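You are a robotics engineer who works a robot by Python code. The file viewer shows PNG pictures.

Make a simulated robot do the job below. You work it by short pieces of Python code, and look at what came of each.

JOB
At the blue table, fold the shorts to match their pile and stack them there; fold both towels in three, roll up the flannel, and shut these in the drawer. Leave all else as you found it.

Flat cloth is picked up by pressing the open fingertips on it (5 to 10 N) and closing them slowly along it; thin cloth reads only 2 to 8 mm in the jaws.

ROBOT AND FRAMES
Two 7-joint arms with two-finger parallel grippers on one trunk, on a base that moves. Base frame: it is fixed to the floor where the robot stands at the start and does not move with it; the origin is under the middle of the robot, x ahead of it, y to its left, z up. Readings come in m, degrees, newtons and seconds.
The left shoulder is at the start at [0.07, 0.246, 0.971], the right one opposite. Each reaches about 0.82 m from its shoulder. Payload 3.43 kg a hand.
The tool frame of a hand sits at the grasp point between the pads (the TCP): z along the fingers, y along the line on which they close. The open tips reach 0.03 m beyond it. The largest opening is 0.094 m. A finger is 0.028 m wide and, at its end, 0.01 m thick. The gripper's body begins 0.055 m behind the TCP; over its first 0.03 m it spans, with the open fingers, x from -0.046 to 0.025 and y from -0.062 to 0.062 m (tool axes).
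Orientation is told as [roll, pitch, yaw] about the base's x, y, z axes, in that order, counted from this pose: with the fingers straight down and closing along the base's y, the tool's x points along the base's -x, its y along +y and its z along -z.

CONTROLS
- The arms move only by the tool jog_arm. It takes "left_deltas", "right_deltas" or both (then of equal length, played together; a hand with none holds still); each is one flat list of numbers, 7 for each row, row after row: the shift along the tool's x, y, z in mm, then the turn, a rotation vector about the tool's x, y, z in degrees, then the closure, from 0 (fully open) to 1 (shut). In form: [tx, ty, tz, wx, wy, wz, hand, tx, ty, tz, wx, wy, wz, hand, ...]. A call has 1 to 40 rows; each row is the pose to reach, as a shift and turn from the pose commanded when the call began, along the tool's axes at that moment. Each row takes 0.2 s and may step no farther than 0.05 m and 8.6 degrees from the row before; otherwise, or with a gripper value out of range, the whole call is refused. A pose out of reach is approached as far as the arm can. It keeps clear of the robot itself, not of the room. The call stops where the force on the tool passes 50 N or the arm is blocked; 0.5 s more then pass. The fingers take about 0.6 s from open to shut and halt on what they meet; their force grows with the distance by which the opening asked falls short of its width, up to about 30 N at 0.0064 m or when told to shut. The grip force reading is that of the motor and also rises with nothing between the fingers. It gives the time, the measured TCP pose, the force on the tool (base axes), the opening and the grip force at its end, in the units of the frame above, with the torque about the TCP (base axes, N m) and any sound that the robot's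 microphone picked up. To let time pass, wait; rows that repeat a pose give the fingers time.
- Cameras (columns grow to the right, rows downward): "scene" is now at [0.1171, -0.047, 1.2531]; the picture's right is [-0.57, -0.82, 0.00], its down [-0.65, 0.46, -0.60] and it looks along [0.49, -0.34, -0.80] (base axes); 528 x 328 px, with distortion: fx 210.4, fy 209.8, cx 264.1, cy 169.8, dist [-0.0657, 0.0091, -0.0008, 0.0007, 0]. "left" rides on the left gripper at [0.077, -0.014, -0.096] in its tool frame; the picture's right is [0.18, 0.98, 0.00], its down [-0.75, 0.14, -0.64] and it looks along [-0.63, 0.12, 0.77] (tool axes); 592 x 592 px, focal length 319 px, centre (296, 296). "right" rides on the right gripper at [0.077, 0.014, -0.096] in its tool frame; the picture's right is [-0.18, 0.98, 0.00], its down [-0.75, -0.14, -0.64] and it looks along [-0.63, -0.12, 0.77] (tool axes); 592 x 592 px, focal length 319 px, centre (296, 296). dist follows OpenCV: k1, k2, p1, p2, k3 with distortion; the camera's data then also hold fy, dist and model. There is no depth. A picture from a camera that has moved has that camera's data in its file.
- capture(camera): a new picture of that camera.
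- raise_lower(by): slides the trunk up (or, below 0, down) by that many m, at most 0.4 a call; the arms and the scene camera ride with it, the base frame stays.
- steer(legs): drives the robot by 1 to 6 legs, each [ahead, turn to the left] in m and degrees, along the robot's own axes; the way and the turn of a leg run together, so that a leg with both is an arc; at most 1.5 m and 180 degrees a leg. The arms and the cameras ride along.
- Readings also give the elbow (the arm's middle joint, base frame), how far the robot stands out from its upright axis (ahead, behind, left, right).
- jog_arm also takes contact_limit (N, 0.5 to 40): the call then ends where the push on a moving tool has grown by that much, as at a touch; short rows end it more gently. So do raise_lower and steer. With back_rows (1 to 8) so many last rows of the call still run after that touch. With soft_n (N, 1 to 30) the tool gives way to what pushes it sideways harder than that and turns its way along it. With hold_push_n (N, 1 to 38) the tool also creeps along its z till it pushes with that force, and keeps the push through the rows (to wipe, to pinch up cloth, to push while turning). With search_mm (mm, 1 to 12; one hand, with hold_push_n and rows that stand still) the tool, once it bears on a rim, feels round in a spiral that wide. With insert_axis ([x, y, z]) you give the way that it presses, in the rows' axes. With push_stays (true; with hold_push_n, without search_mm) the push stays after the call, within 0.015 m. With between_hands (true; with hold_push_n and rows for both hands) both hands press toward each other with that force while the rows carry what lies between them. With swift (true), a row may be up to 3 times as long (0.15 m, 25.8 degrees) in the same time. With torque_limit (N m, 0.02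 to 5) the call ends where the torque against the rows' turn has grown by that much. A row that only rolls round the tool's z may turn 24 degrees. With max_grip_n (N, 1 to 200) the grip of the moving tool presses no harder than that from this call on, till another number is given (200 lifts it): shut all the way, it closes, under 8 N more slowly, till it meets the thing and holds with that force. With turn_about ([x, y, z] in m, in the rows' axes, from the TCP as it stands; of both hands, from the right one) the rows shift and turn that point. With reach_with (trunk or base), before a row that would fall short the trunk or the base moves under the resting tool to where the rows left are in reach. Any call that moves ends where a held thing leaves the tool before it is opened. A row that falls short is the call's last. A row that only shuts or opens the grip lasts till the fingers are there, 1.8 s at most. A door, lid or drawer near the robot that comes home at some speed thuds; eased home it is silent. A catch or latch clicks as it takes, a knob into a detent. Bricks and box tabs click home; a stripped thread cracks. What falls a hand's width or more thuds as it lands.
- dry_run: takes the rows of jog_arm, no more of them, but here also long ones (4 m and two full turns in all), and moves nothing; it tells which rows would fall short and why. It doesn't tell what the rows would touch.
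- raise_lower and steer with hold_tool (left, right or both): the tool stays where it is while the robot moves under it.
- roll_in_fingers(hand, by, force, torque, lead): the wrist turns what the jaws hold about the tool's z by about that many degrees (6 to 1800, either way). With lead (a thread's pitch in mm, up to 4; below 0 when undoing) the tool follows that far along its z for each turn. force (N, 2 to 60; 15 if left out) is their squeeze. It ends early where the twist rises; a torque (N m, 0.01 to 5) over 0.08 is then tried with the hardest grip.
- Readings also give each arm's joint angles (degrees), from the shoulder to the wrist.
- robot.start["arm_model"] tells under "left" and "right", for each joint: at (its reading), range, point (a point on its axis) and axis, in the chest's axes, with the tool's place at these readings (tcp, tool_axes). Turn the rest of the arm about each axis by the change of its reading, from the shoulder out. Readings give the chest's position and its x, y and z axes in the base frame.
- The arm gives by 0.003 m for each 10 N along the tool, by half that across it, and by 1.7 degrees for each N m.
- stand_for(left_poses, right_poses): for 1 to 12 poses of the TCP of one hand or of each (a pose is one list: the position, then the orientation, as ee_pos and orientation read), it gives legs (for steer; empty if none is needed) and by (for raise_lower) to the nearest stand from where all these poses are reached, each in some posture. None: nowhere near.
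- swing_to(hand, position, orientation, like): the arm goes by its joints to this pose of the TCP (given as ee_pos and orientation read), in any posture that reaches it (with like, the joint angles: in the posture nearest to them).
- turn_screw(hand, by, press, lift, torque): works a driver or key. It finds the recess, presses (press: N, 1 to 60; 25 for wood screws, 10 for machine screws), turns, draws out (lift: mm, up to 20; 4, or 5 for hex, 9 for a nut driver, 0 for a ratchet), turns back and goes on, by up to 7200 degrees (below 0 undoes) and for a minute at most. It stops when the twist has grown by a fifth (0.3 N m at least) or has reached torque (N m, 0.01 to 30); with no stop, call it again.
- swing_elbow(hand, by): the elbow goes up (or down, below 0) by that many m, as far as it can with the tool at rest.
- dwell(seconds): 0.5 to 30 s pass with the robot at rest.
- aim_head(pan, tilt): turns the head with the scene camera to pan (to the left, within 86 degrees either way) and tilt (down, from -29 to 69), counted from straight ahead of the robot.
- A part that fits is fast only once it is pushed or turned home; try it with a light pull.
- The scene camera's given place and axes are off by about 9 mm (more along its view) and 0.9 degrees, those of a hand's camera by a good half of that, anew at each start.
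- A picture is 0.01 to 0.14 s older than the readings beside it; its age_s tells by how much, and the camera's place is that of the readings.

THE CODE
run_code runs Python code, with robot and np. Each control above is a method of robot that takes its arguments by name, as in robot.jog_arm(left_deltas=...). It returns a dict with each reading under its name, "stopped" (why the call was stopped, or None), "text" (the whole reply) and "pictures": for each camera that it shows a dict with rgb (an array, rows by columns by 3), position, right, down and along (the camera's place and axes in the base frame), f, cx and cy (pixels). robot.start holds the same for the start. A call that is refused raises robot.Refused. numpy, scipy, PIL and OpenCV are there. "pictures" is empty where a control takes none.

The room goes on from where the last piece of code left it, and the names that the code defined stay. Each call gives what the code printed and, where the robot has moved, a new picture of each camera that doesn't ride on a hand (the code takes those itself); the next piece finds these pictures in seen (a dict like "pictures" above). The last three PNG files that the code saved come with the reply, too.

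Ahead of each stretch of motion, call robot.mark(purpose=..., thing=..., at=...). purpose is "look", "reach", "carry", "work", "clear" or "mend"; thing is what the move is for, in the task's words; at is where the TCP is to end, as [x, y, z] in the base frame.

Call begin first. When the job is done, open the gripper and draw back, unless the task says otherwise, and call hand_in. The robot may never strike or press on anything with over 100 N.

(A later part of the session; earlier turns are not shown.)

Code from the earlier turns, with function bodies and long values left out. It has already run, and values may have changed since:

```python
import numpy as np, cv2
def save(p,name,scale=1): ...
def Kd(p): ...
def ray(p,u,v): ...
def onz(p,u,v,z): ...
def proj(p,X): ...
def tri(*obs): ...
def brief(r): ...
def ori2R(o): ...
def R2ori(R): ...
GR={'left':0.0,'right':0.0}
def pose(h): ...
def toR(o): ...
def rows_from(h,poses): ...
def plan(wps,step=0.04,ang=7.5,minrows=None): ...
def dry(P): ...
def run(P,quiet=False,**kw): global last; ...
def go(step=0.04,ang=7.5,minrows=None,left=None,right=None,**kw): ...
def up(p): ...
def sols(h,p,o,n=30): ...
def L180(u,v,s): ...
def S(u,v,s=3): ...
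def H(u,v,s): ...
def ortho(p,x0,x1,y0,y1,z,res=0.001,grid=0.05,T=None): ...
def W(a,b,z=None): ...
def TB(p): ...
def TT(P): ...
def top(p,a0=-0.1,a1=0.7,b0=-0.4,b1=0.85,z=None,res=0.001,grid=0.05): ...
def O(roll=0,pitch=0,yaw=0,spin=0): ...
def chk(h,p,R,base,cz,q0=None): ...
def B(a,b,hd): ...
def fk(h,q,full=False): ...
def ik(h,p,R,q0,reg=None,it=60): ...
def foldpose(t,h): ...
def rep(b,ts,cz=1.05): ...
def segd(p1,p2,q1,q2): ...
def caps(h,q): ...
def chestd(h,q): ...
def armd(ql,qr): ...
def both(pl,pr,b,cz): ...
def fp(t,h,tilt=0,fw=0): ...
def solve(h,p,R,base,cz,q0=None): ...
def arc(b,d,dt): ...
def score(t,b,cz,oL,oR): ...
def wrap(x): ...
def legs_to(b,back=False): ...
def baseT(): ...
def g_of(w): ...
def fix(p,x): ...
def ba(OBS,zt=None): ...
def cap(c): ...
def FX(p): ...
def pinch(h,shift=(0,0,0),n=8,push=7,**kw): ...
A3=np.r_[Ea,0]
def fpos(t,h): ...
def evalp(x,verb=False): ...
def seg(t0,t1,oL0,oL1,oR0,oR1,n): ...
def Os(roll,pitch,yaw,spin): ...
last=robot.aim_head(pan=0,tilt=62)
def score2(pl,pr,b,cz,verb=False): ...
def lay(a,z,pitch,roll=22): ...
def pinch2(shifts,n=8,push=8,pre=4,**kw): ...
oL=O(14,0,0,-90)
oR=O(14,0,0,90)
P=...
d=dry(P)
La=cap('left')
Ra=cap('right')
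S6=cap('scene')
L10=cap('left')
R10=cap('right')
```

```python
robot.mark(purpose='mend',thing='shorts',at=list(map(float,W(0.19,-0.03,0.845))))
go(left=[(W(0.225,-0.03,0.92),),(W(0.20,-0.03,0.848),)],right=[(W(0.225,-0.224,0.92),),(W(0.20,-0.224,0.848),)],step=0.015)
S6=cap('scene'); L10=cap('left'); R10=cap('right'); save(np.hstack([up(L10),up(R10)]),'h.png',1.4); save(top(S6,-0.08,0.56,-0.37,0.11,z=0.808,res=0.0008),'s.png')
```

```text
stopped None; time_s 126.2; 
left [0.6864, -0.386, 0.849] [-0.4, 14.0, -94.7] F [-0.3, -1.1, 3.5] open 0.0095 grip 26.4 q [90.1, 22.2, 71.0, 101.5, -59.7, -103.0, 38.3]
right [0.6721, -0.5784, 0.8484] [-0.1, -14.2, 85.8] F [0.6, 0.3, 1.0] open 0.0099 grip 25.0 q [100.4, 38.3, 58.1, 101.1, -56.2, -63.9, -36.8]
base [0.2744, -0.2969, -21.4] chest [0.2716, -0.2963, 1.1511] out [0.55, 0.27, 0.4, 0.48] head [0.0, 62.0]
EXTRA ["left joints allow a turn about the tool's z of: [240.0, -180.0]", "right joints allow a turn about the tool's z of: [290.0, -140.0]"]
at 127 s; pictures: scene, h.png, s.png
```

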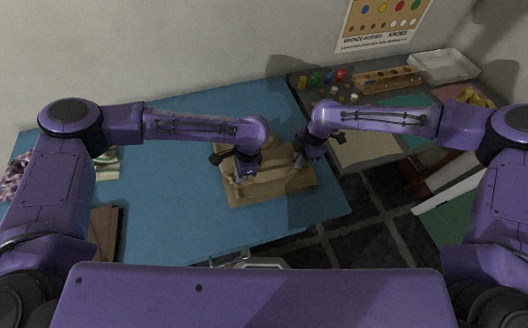

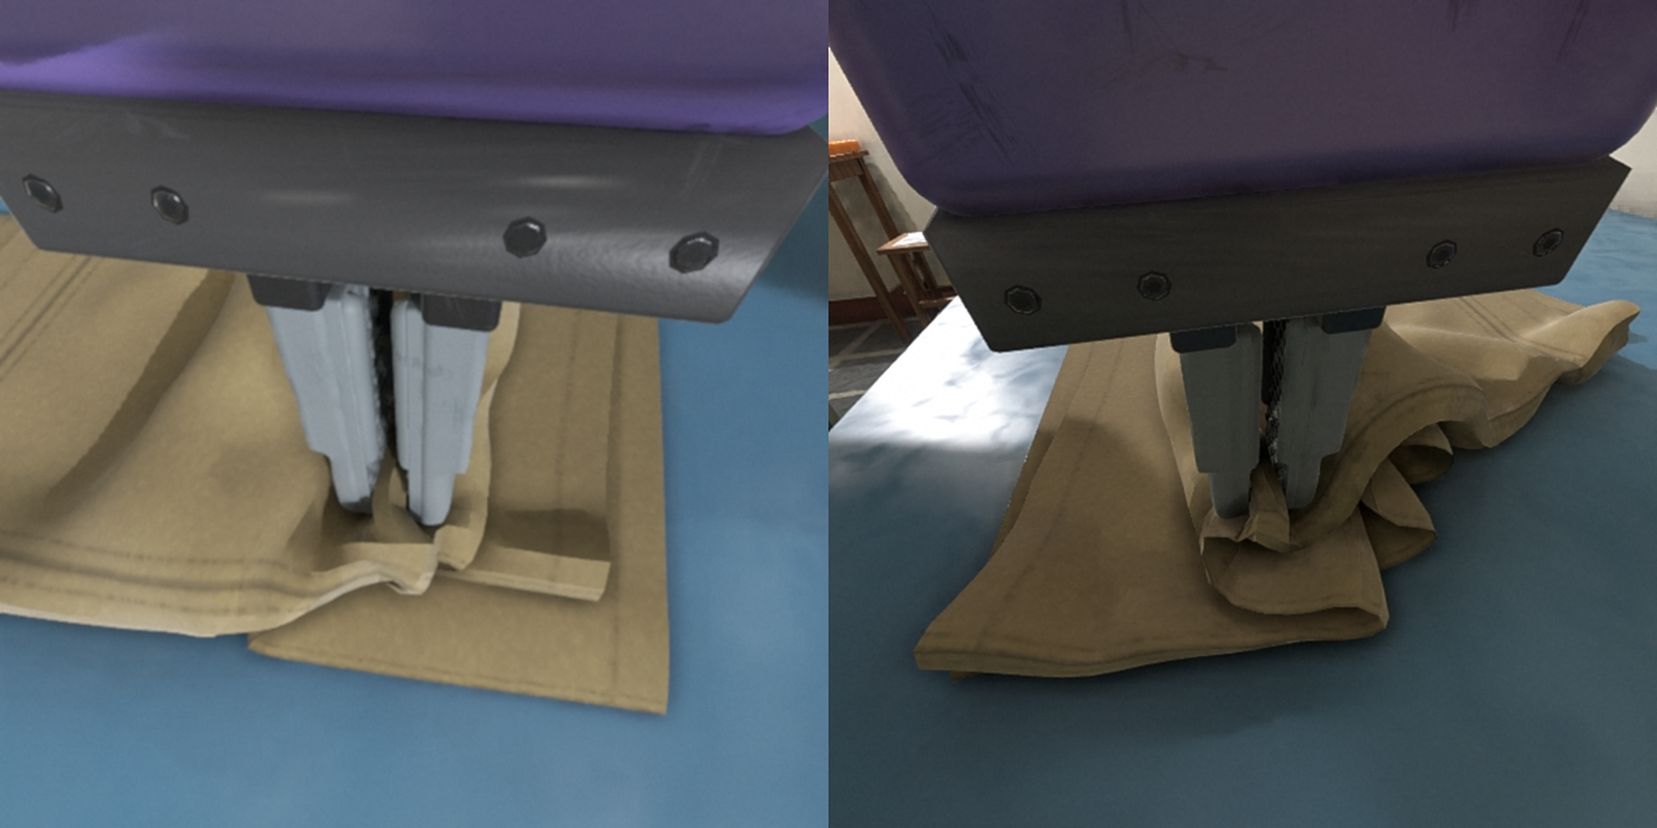

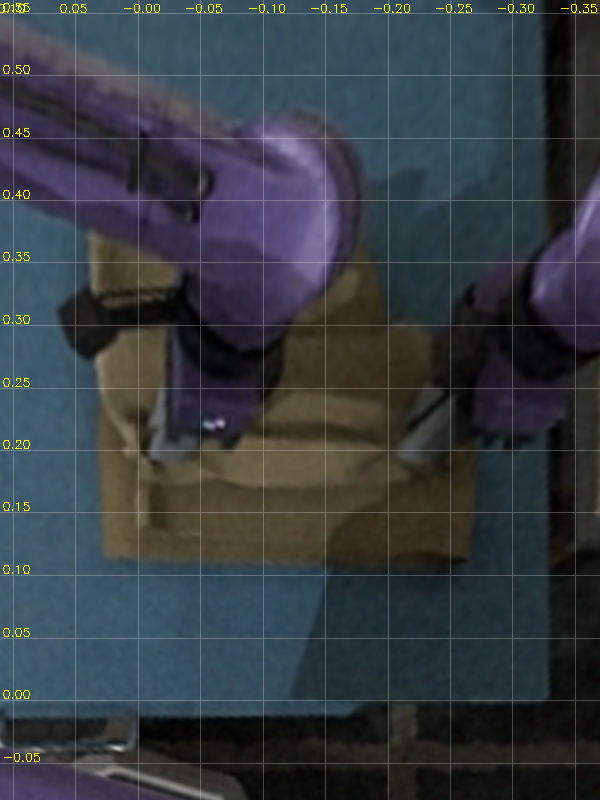

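```python
oL=O(0,0,0,-90); oR=O(10,0,0,90)
P=plan({'left':[(W(0.205,-0.03,0.858),None,g_of(0.035)),(W(0.22,-0.03,0.91),),(W(0.36,0.04,0.93),oL,g_of(0.06))],
        'right':[(W(0.205,-0.224,0.858),None,g_of(0.035)),(W(0.22,-0.224,0.91),),(W(0.36,-0.17,0.93),oR,g_of(0.06))]},minrows=[3,1,1]); d=dry(P)
if 'short' not in d['text']:
    run(P)
    S6=cap('scene'); L10=cap('left'); R10=cap('right'); save(np.hstack([up(L10),up(R10)]),'h.png',1.4)
    save(np.hstack([top(p,0.05,0.56,-0.33,0.11,z=0.808,res=0.0008) for p in (S6,L10,R10)]),'t.png')
```

```text
DRY 9 rows: every row is in reach
stopped None; time_s 129.7; 
left [0.8526, -0.3263, 0.9287] [0.1, -0.2, -94.3] F [0.0, 0.0, -0.1] open 0.0605 grip 0.0 q [90.4, 41.0, 84.4, 89.4, -58.0, -101.7, 7.0]
right [0.8369, -0.5376, 0.9294] [-0.3, -9.9, 85.7] F [0.1, -1.4, -0.8] open 0.0595 grip 0.1 q [97.6, 6.2, 67.1, 52.0, -35.4, -87.3, -41.7]
base [0.2744, -0.2969, -21.4] chest [0.2718, -0.2967, 1.151] out [0.68, 0.27, 0.48, 0.33] head [0.0, 62.0]
EXTRA ["left joints allow a turn about the tool's z of: [190.0, -230.0]", "right joints allow a turn about the tool's z of: [240.0, -140.0]"]
at 130 s; pictures: scene, h.png, t.png
```

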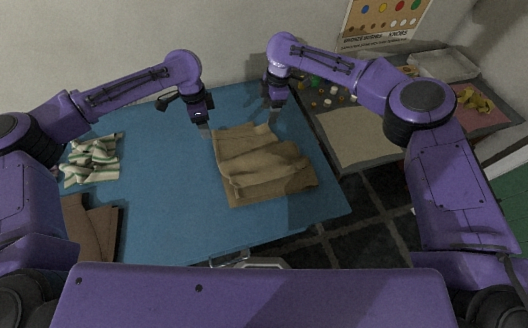

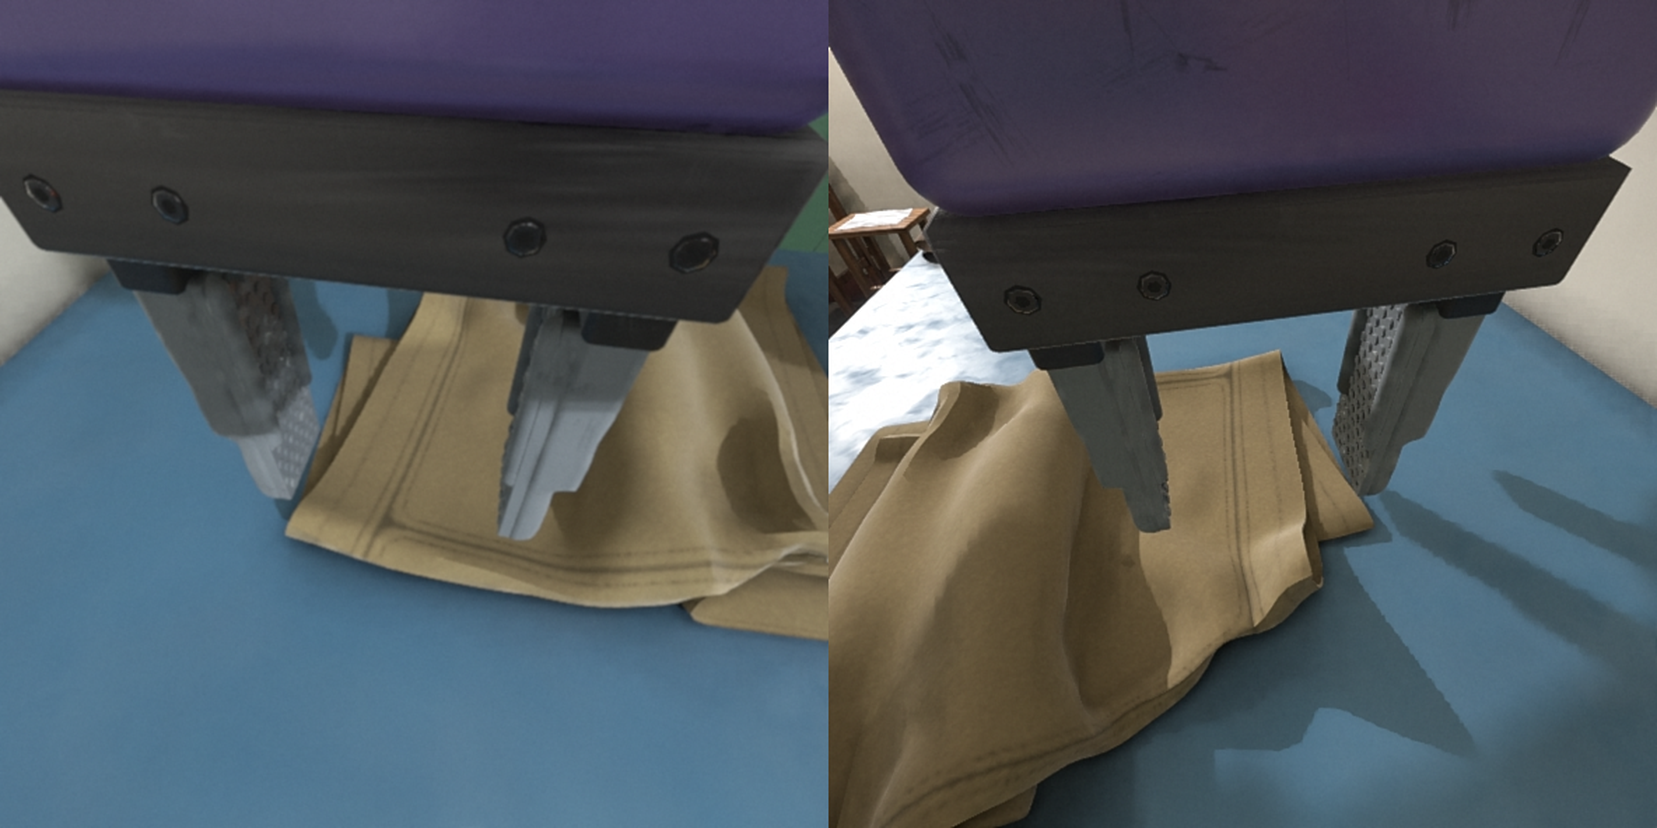

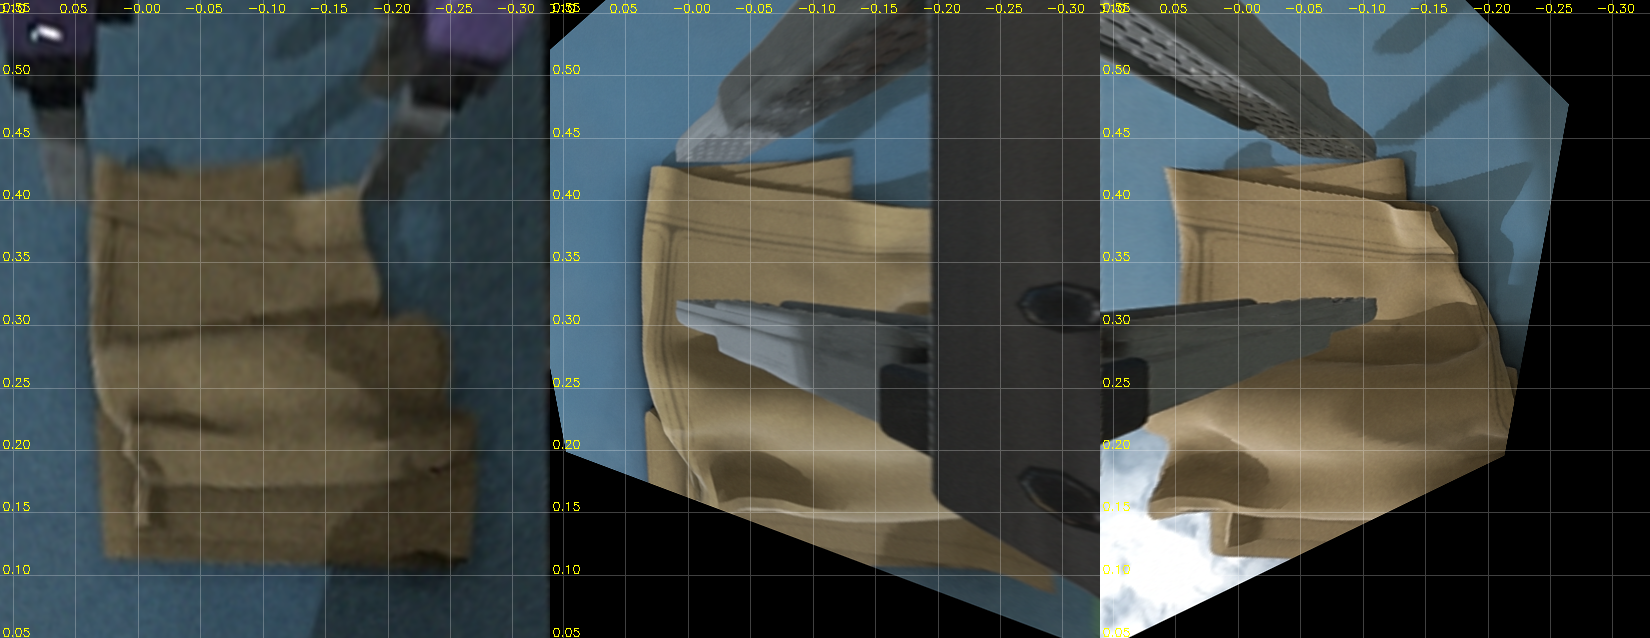

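```python
robot.mark(purpose='reach',thing='shorts',at=list(map(float,W(0.405,0.017,0.835))))
last=robot.steer(legs=[[0.052,15.0]],hold_tool='both'); print(baseT())
oL=O(-6,6,0,-90); oR=O(8,3,0,90)
P=plan({'left':[(W(0.412,0.018,0.875),oL,g_of(0.062)),(W(0.412,0.018,0.835),)],'right':[(W(0.405,-0.122,0.875),oR,g_of(0.08)),(W(0.405,-0.122,0.835),)]},step=[0.03,0.01]); d=dry(P)
if 'short' not in d['text']:
    go(left=[(W(0.412,0.018,0.875),oL,g_of(0.062)),(W(0.412,0.018,0.841),)],right=[(W(0.405,-0.122,0.875),oR,g_of(0.08)),(W(0.405,-0.122,0.841),)],step=[0.03,0.01])
    L10=cap('left'); R10=cap('right'); save(np.hstack([up(L10),up(R10)]),'h.png',1.4)
```

```text
[-0.1693  0.02   -2.    ]
DRY 7 rows: every row is in reach
stopped None; time_s 135.4; 
left [0.902, -0.3537, 0.8411] [-6.0, -5.7, -93.8] F [-0.2, -0.3, 0.3] open 0.0605 grip 0.1 q [78.8, 8.4, 86.7, 54.7, -59.3, -94.9, -13.5]
right [0.8837, -0.4938, 0.8418] [3.1, -7.9, 85.3] F [0.0, -0.3, 0.0] open 0.0796 grip 0.0 q [96.3, 23.2, 58.4, 71.6, -44.8, -72.9, -32.3]
base [0.3227, -0.3071, -6.5] chest [0.3229, -0.3089, 1.1511] out [0.66, 0.27, 0.33, 0.42] head [0.0, 62.0]
EXTRA ["left joints allow a turn about the tool's z of: [160.0, -220.0]", "right joints allow a turn about the tool's z of: [250.0, -150.0]"]
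at 135 s; pictures: scene, h.png
```

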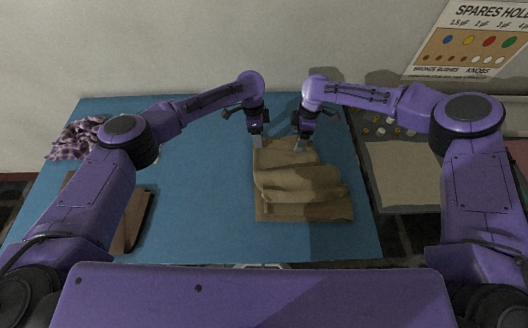

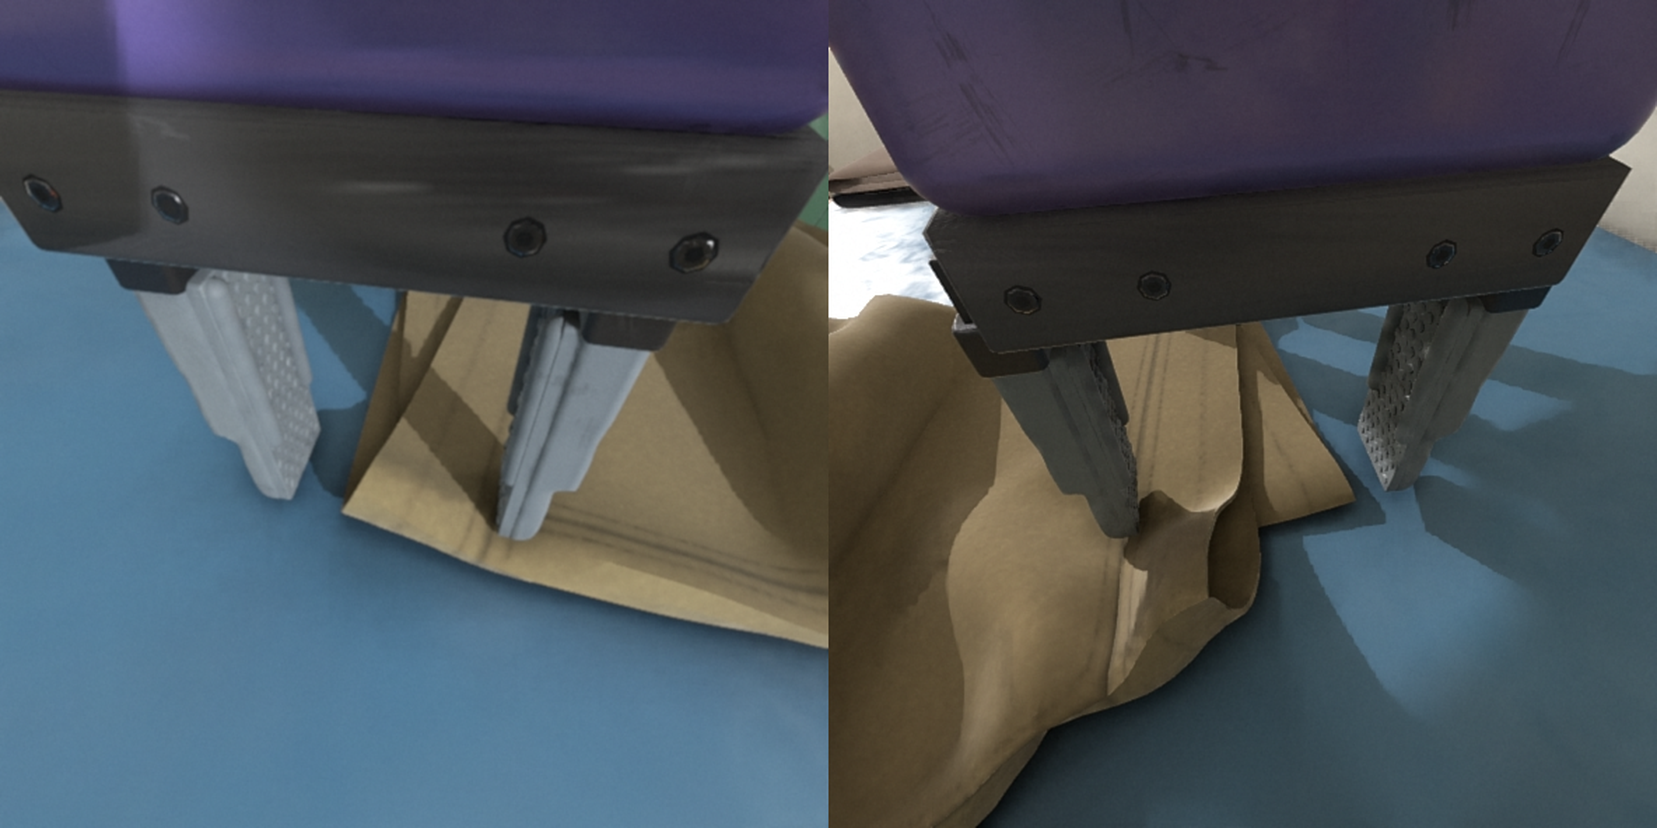

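```python
p,R=pose('right')
rows=[(p,R,g_of(0.08))]*4+[(p+A3*0.016*k/5,R,g_of(0.08-0.032*k/5)) for k in range(1,6)]+[(p+A3*0.016,R,g_of(0.048))]*2
run({'right':rows},hold_push_n=4); print(TB(last['right_ee_pos']))
L10=cap('left'); R10=cap('right'); save(np.hstack([up(L10),up(R10)]),'h.png',1.4)
```

```text
stopped None; time_s 137.7; 
left [0.9015, -0.3536, 0.8415] [-6.0, -5.7, -93.8] F [-0.3, 0.1, 0.2] open 0.0605 grip 0.0 q [78.8, 8.4, 86.7, 54.7, -59.3, -94.9, -13.6]
right [0.8988, -0.4931, 0.8355] [3.0, -7.9, 85.3] F [-1.7, -0.4, 4.2] open 0.0466 grip 1.2 q [94.1, 20.2, 58.9, 65.2, -43.0, -74.1, -35.0]
base [0.3227, -0.3071, -6.5] chest [0.3223, -0.3086, 1.1511] out [0.66, 0.27, 0.33, 0.4] head [0.0, 62.0]
EXTRA ['left_mean force: [-0.34, -0.24, 0.24]', 'right_mean force: [-1.75, -0.33, 3.83]', "right joints allow a turn about the tool's z of: [250.0, -150.0]"]
[ 0.4193 -0.1213  0.8355]
at 138 s; pictures: scene, h.png
```

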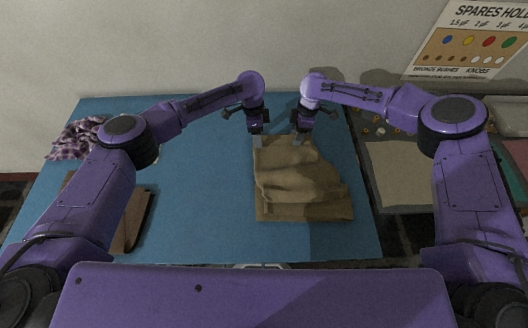

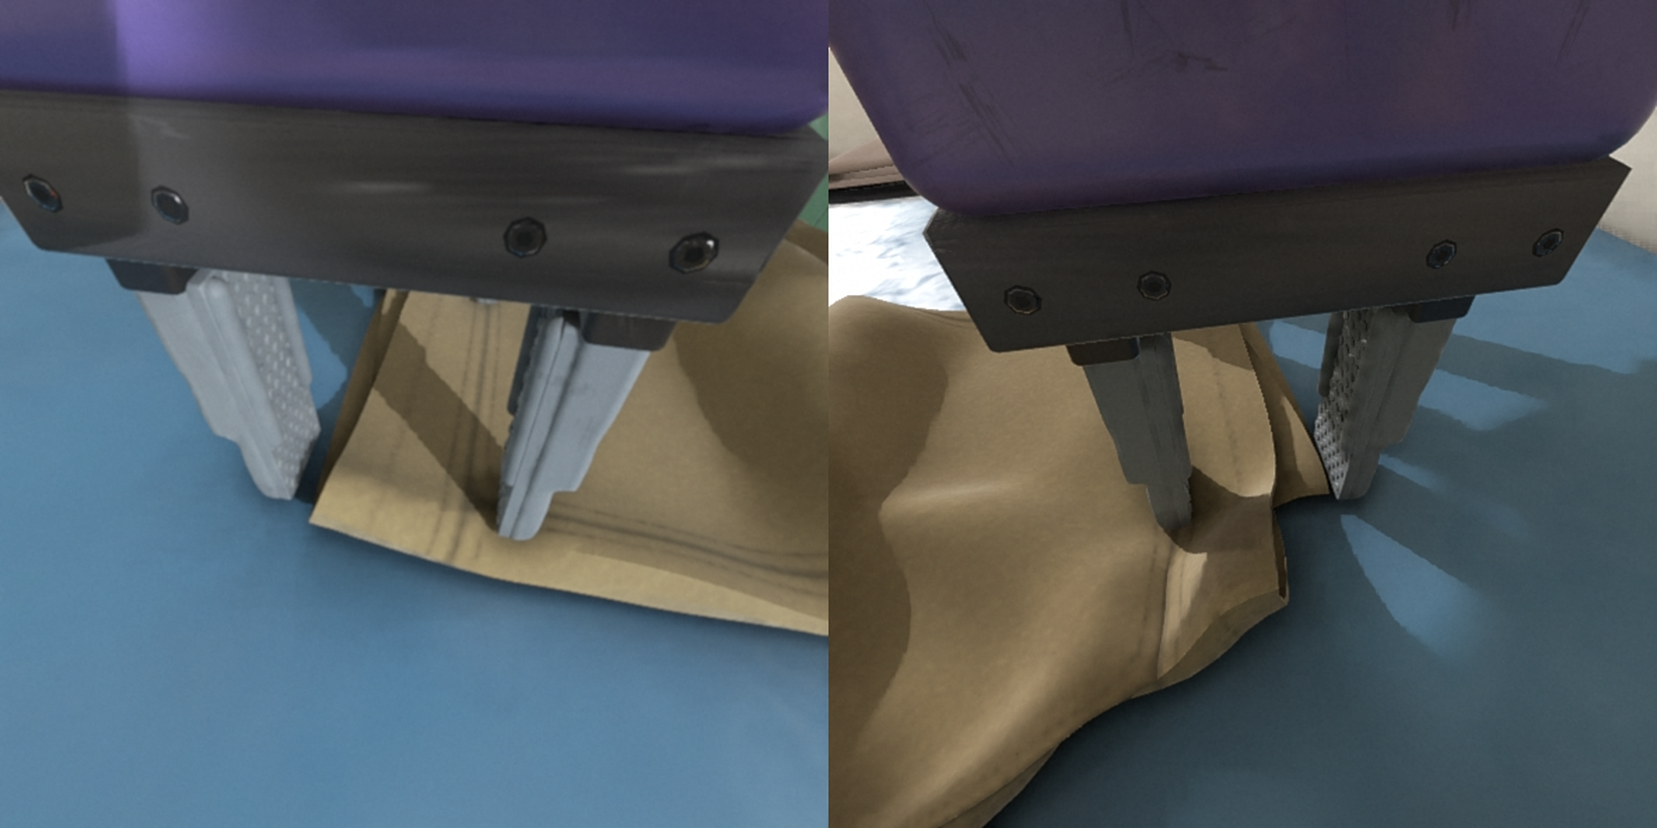

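```python
pl,Rl=pose('left'); pr,Rr=pose('right'); gl=GR['left']; gr=GR['right']; oR2=O(8,7,0,90)
PL=[(pl,Rl,gl)]*4; PR=[(pr,O(8,3+k,0,90),gr) for k in (1,2,3,4)]
for k in range(1,9):
    u=k/8; PL.append((pl,Rl,gl+(1-gl)*u)); PR.append((pr-A3*0.006*u,oR2,gr+(1-gr)*u))
PL+=[PL[-1]]*2; PR+=[PR[-1]]*2
run({'left':PL,'right':PR},hold_push_n=7); print(TB(last['left_ee_pos']),TB(last['right_ee_pos']))
La=cap('left'); Ra=cap('right')
robot.mark(purpose='carry',thing='shorts',at=list(map(float,W(0.235,0.655,0.865))))
go(left=[(W(0.405,0.018,0.91),)],right=[(W(0.405,-0.121,0.918),)],step=0.015)
L10=cap('left'); R10=cap('right'); save(np.vstack([np.hstack([up(La),up(Ra)])[200:],np.hstack([up(L10),up(R10)])[200:]]),'h.png',1.4)
```

```text
stopped stopped in row 9 (left hand): the held thing left the tool; the commanded pose is now the measured one; time_s 140.9; 
left [0.9001, -0.3549, 0.8353] [-6.0, -6.1, -94.0] F [-0.2, -0.2, 3.0] open 0.0241 grip 0.9 q [78.5, 8.3, 86.0, 54.6, -59.4, -93.6, -14.4]
right [0.8964, -0.4921, 0.8357] [7.3, -7.9, 84.4] F [-0.2, 0.2, 3.1] open 0.0167 grip 1.8 q [92.9, 18.1, 59.4, 60.6, -37.5, -79.9, -35.2]
base [0.3228, -0.3071, -6.5] chest [0.3223, -0.3088, 1.1509] out [0.68, 0.27, 0.33, 0.39] head [0.0, 62.0]
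EXTRA ["left joints allow a turn about the tool's z of: [160.0, -220.0]", "right joints allow a turn about the tool's z of: [240.0, -150.0]"]
[0.41   0.0166 0.8353] [ 0.4169 -0.1205  0.8357]
stopped None; time_s 142.6; 
left [0.8954, -0.353, 0.9089] [-5.9, -6.1, -94.0] F [0.1, -1.8, -0.1] open 0.0088 grip 24.7 q [85.8, 12.1, 87.3, 62.5, -52.4, -100.8, -7.2]
right [0.8854, -0.4917, 0.9168] [7.2, -7.9, 84.4] F [-0.2, 0.7, -1.8] open 0.0068 grip 25.8 q [103.0, 22.9, 60.3, 70.4, -33.2, -86.1, -28.6]
base [0.3227, -0.3071, -6.5] chest [0.3228, -0.309, 1.1503] out [0.66, 0.27, 0.35, 0.42] head [0.0, 62.0]
EXTRA ["left joints allow a turn about the tool's z of: [170.0, -220.0]", "right joints allow a turn about the tool's z of: [240.0, -160.0]"]
at 143 s; pictures: scene, h.png
```

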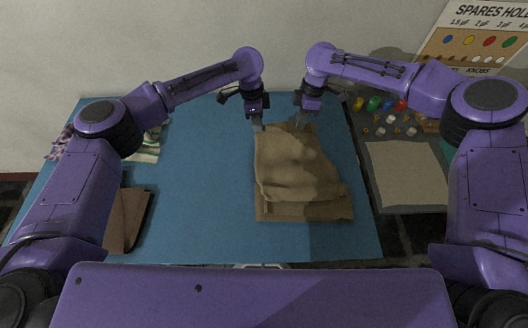

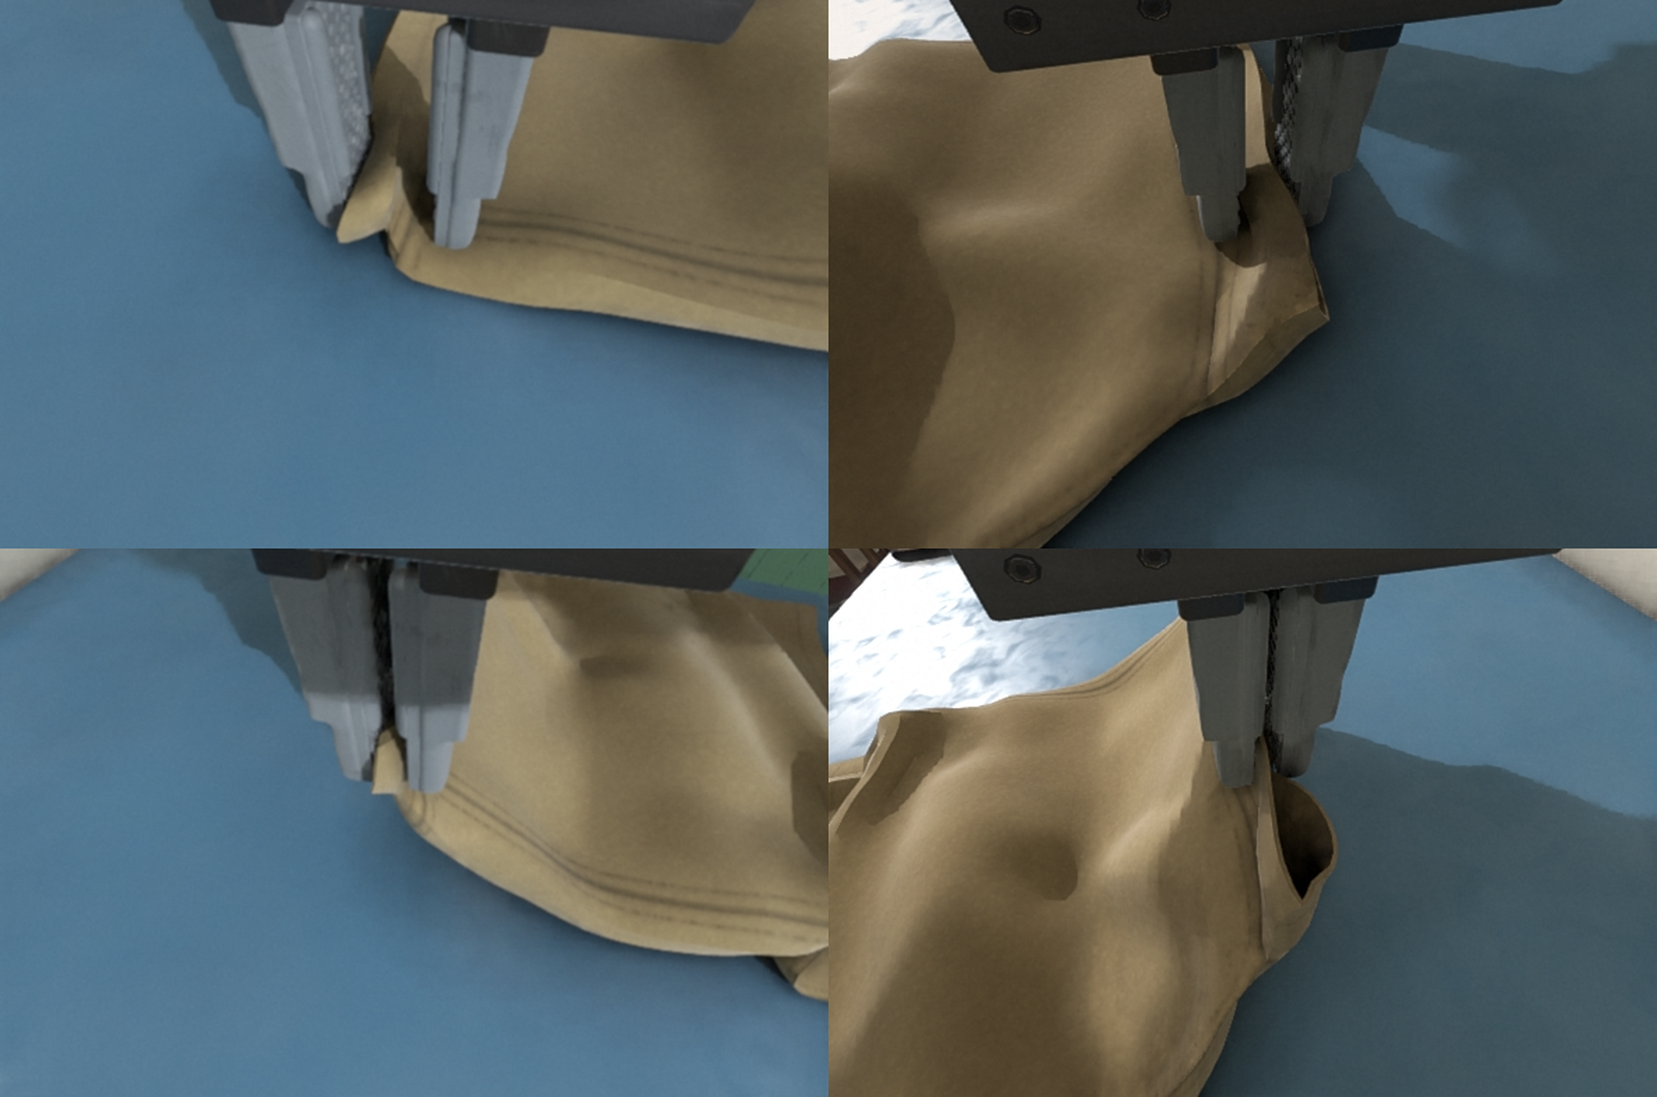

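```python
go(left=[(W(0.37,0.018,1.0),)],right=[(W(0.37,-0.121,1.008),)],step=0.02)
S6=cap('scene'); L10=cap('left'); R10=cap('right'); save(np.hstack([up(L10),up(R10)]),'h.png',1.4); save(S6['rgb'][70:250,200:400],'s.png',5)
```

```text
stopped None; time_s 145.1; 
left [0.8604, -0.3509, 1.0006] [-5.9, -6.1, -94.0] F [-0.2, -0.6, -0.5] open 0.0088 grip 24.7 q [95.9, 17.4, 88.0, 75.1, -41.8, -107.9, 4.1]
right [0.8498, -0.4891, 1.0076] [7.3, -7.9, 84.5] F [0.0, 0.2, -1.4] open 0.0068 grip 26.6 q [115.6, 28.6, 60.5, 82.4, -26.4, -92.8, -20.6]
base [0.3227, -0.3071, -6.5] chest [0.3229, -0.3089, 1.1509] out [0.63, 0.27, 0.37, 0.44] head [0.0, 62.0]
EXTRA ["left joints allow a turn about the tool's z of: [210.0, -220.0]", "right joints allow a turn about the tool's z of: [240.0, -200.0]"]
at 145 s; pictures: scene, h.png, s.png
```

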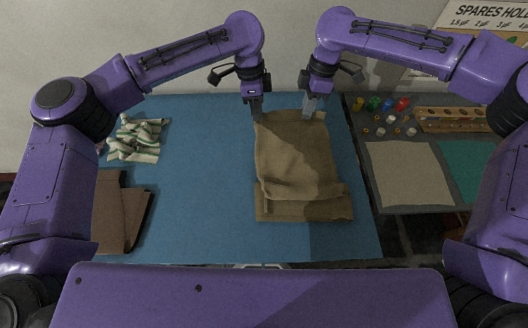

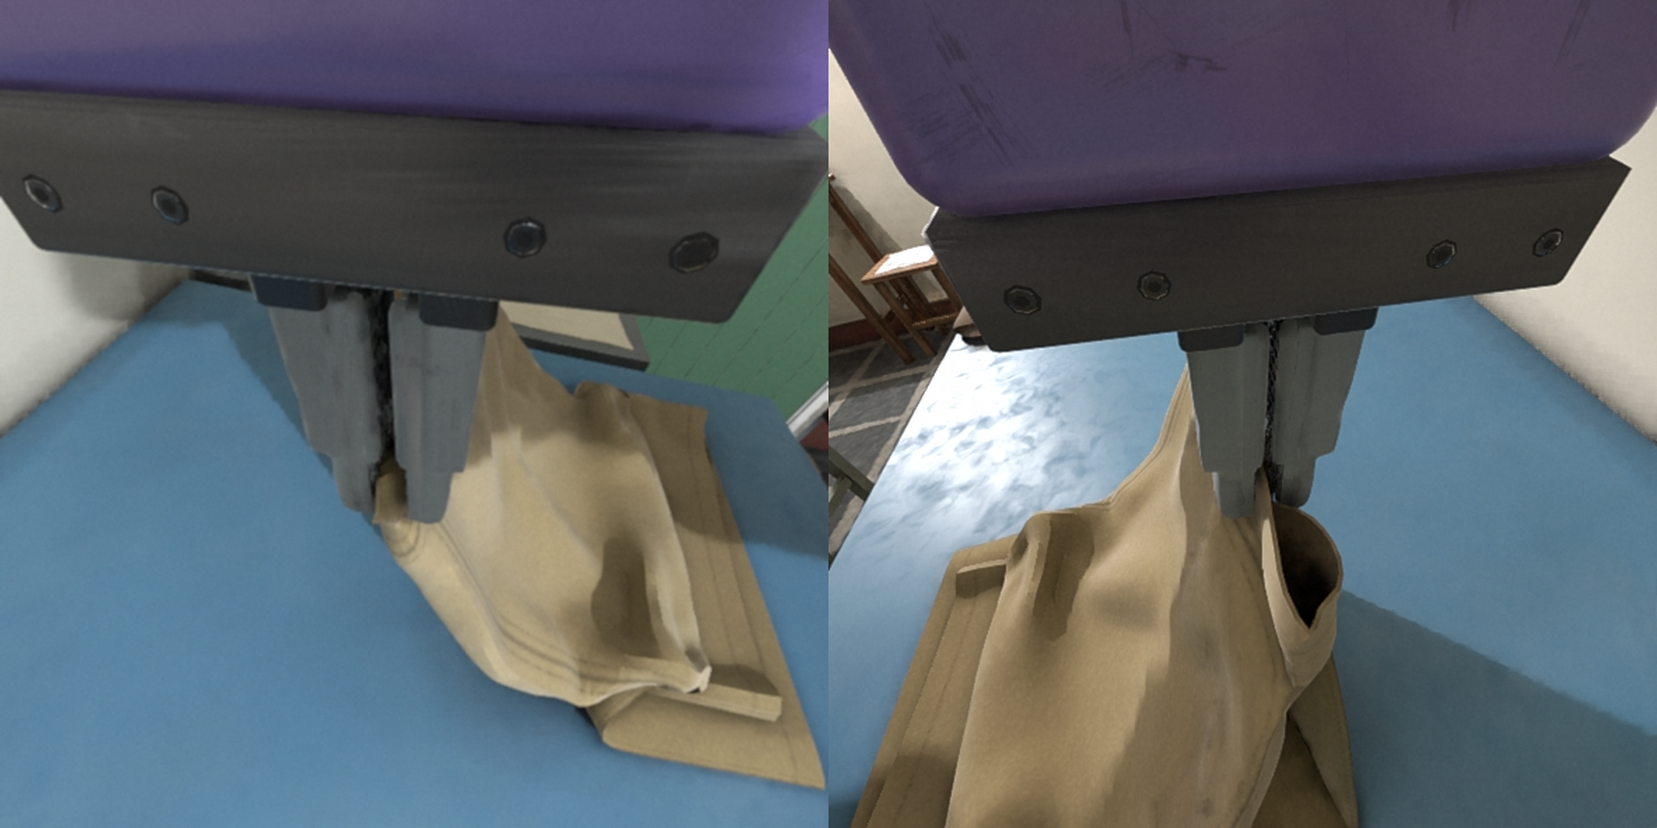

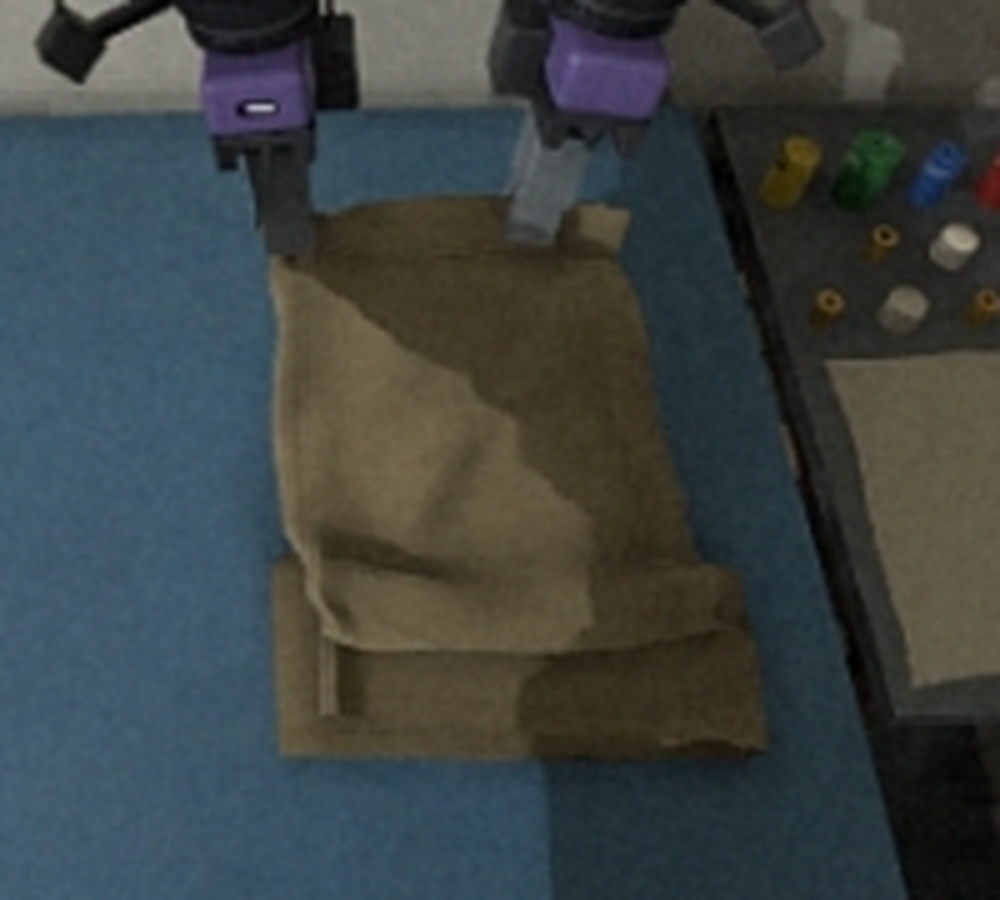

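```python
last=robot.raise_lower(by=0.10)
P=plan({'left':[(W(0.27,0.018,1.31),O(0,0,0,-90))],'right':[(W(0.27,-0.122,1.318),O(12,0,0,90))]},step=0.025); d=dry(P)
if 'short' not in d['text']:
    run(P)
    last=robot.aim_head(pan=0,tilt=45)
    S6=cap('scene'); L10=cap('left'); R10=cap('right'); save(np.hstack([up(L10),up(R10)]),'h.png',1.4); save(S6['rgb'][60:328,150:430],'s.png',4)
```

```text
DRY 10 rows: every row is in reach
stopped None; time_s 149.8; 
left [0.759, -0.3432, 1.3113] [-0.3, -0.2, -94.1] F [-0.2, -2.2, 0.0] open 0.0088 grip 24.7 q [125.5, 18.3, 88.4, 84.7, -11.1, -127.6, 27.2]
right [0.7484, -0.4827, 1.3191] [0.1, -12.2, 85.7] F [0.3, 2.1, -2.4] open 0.0068 grip 26.3 q [142.7, 39.7, 66.8, 97.0, -7.3, -108.7, -4.4]
base [0.3227, -0.3071, -6.5] chest [0.3226, -0.3092, 1.2511] out [0.5, 0.27, 0.37, 0.49] head [0.0, 62.0]
EXTRA ["left joints allow a turn about the tool's z of: [230.0, -200.0]", "right joints allow a turn about the tool's z of: [210.0, -220.0]"]
at 152 s; pictures: scene, h.png, s.png
```

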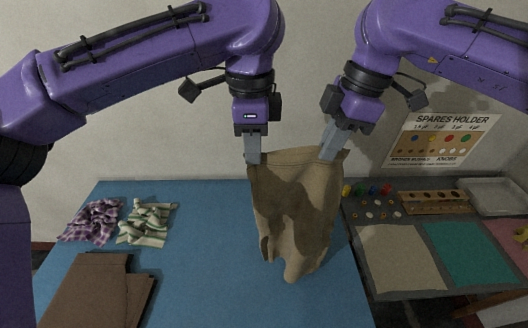

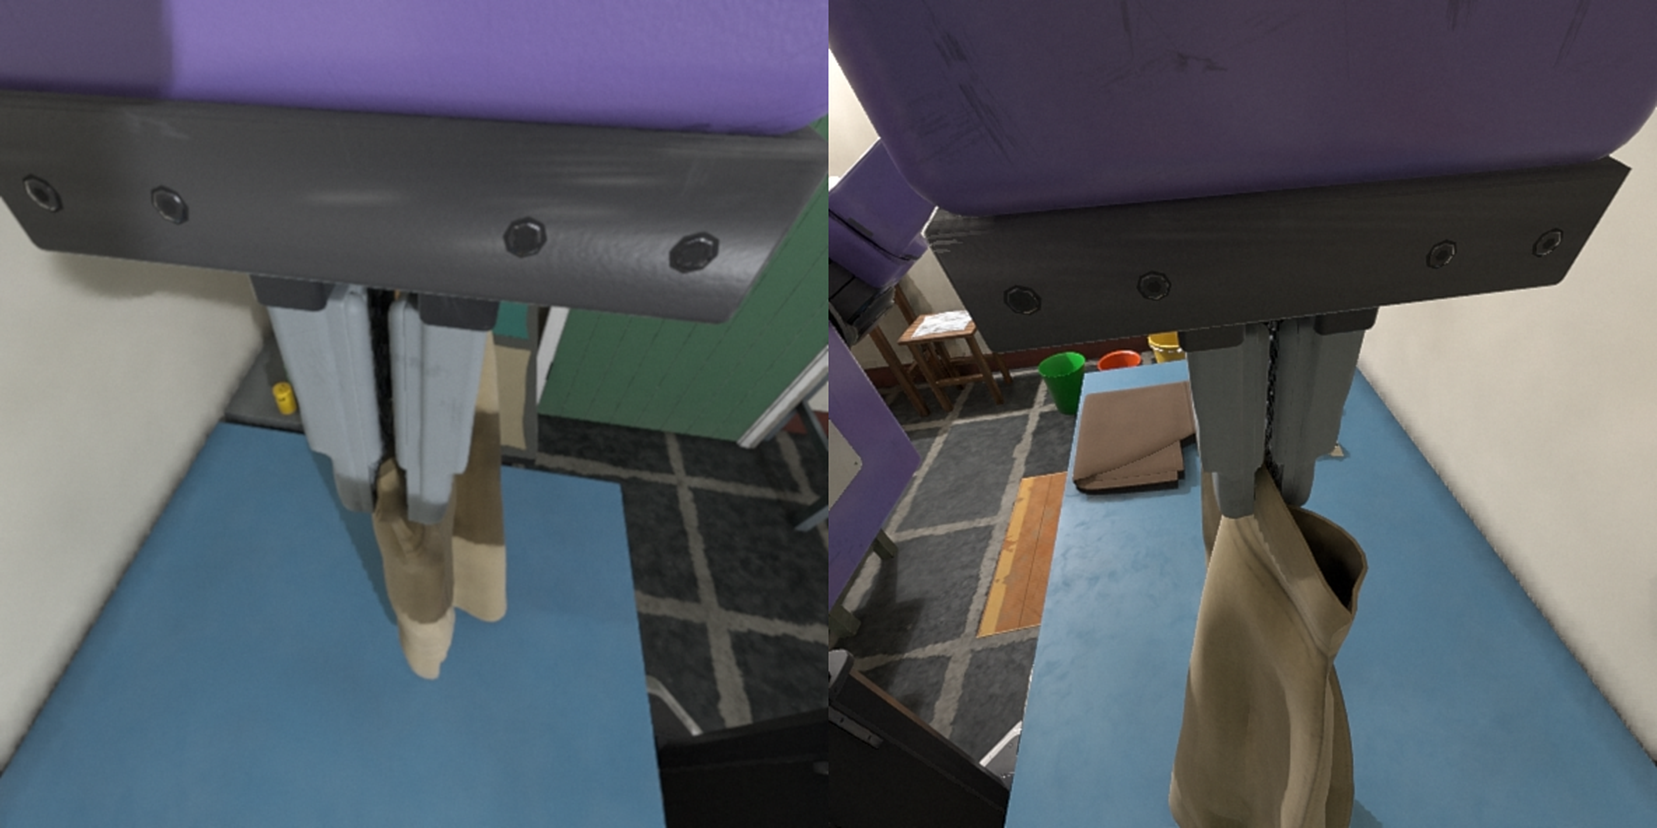

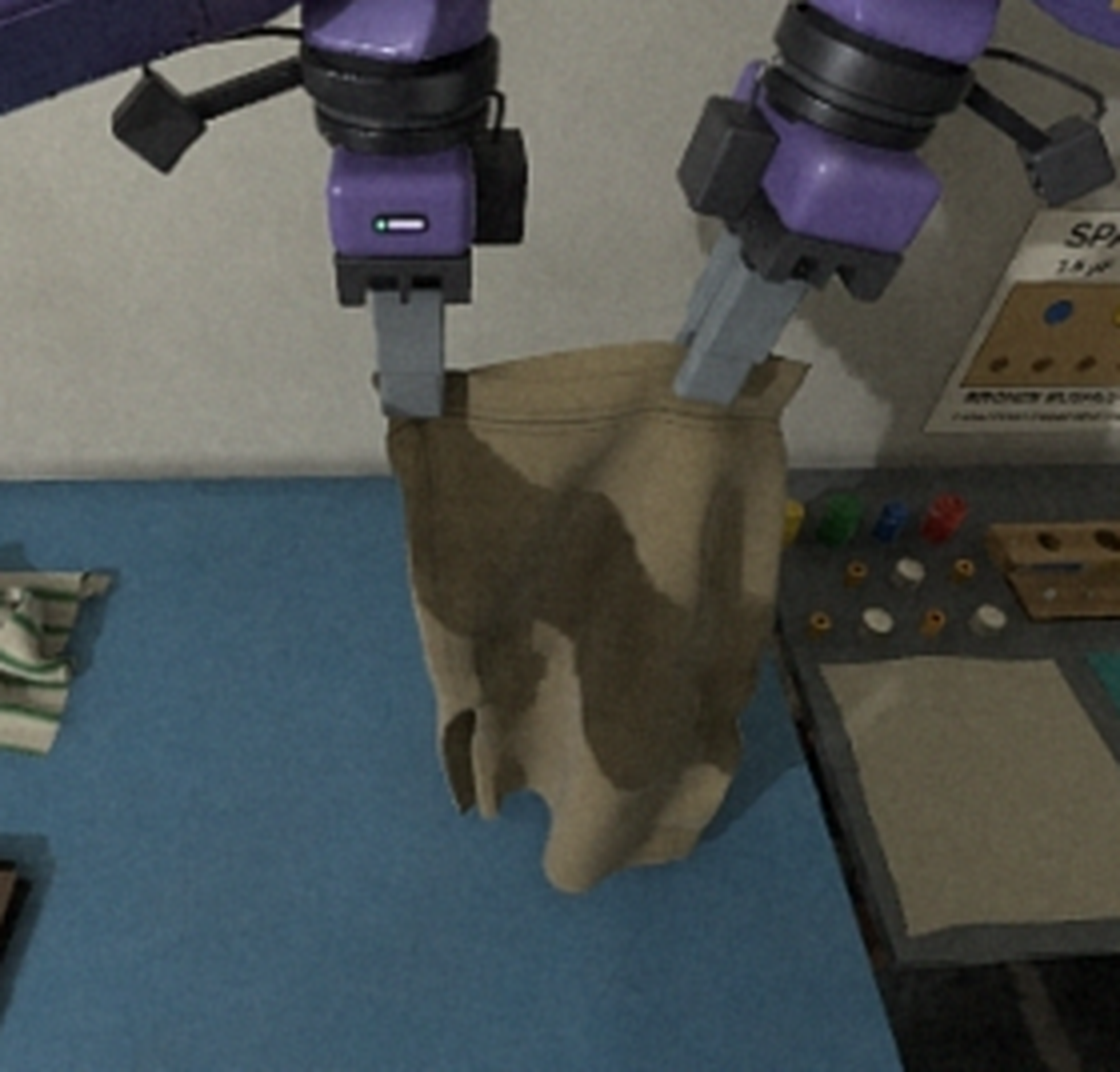

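```python
def dr(a,z,pitch=0,rl=12,rr=24,dz=0.008,da=0.0,b=0.647): return (W(a,b,z),O(rl,-pitch,0,-90)),(W(a+da,b-0.138,z+dz),O(rr,-pitch,0,90))
DR=[(0.28,1.31,10),(0.20,1.275,5),(0.10,1.17,0),(0.03,1.09,0),(0.12,1.02,0),(0.2,0.92,5),(0.24,0.87,10)]
for cz in (1.25,1.15):
  for hd in (35,42,50):
    print(cz,hd,[round(float(score2(*dr(*l),(-0.17,0.02,hd),cz)),3) for l in DR])
    print(cz,hd,[round(float(score2(*dr(*l),(-0.15,0.045,hd),cz)),3) for l in DR],'closer')
```

```text
1.25 35 [-0.236, -0.004, 0.035, -0.007, 0.035, 0.032, -0.016]
1.25 35 [-0.021, 0.035, 0.035, 0.033, 0.034, 0.035, 0.035] closer
1.25 42 [-0.256, 0.024, 0.034, 0.035, 0.035, 0.034, -0.046]
1.25 42 [-0.121, 0.035, 0.035, 0.034, 0.035, 0.035, 0.035] closer
1.25 50 [-0.363, -0.134, 0.035, 0.035, 0.034, -0.053, -0.192]
1.25 50 [-0.249, -0.008, 0.035, 0.035, 0.035, 0.035, -0.067] closer
1.15 35 [-0.584, -0.221, -0.006, -0.023, 0.034, 0.034, 0.035]
1.15 35 [-0.381, -0.038, 0.035, 0.026, 0.035, 0.035, 0.035] closer
1.15 42 [-0.614, -0.242, 0.035, 0.035, 0.035, 0.035, 0.034]
1.15 42 [-0.387, -0.051, 0.035, 0.035, 0.035, 0.035, 0.035] closer
1.15 50 [-0.606, -0.285, 0.035, 0.035, 0.034, 0.025, -0.098]
1.15 50 [-0.408, -0.206, 0.035, 0.035, 0.035, 0.035, 0.034] closer
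at 152 s; pictures: none, as the robot has not moved
```

```python
go(left=[(W(0.27,0.018,1.345),O(8,0,-14,-90))],right=[(W(0.236,-0.116,1.365),O(20,0,-14,90))],step=0.025,quiet=True)
last=robot.steer(legs=[[0.0,38.5],[0.028,0.0]]); print(baseT(),TB(last['left_ee_pos']),TB(last['right_ee_pos']))
pl,pr=dr(0.25,1.335,12,dz=0.02)
P=plan({'left':[pl]+[dr(*l)[0] for l in DR[1:]],'right':[pr]+[dr(*l)[1] for l in DR[1:]]},step=0.035); d=dry(P)
```

```text
[-0.1477  0.0368 37.1   ] [0.1949 0.3078 1.3462] [0.252  0.1821 1.3657]
DRY 32 rows: right hand would fall short: row 10, 11 (row 10: the arm would meet the robot's body; short by 0.026 m and 2.0 degrees; another posture of the arm reaches the last pose; with reach_with the robot looks for a place from which the rows are in reach)
at 160 s; pictures: scene
```

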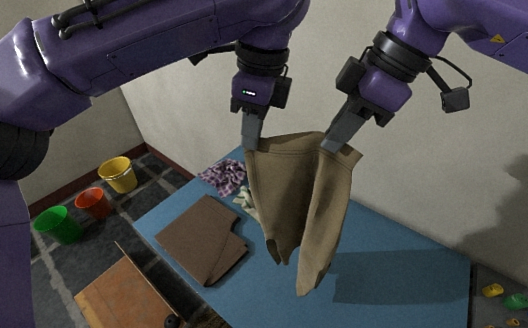

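```python
brief(last)
S6=cap('scene'); L10=cap('left'); R10=cap('right'); save(np.hstack([up(L10),up(R10)]),'h.png',1.4); save(S6['rgb'][60:328,150:430],'s.png',4)
```

```text
stopped None; time_s 159.8; 
left [0.7079, -0.0481, 1.3462] [0.3, 8.2, -69.6] F [0.6, -2.5, -0.5] open 0.0085 grip 23.8 q [131.3, 11.8, 85.6, 76.6, -1.4, -141.2, 19.1]
right [0.7552, -0.1778, 1.3657] [-0.2, -20.0, 110.1] F [-0.3, 2.1, -3.2] open 0.0068 grip 25.1 q [151.8, 44.3, 65.9, 101.7, -4.5, -102.9, 8.6]
base [0.3456, -0.292, 32.7] chest [0.3452, -0.2948, 1.2512] out [0.49, 0.27, 0.34, 0.51] head [0.0, 44.9]
at 164 s; pictures: h.png, s.png
```

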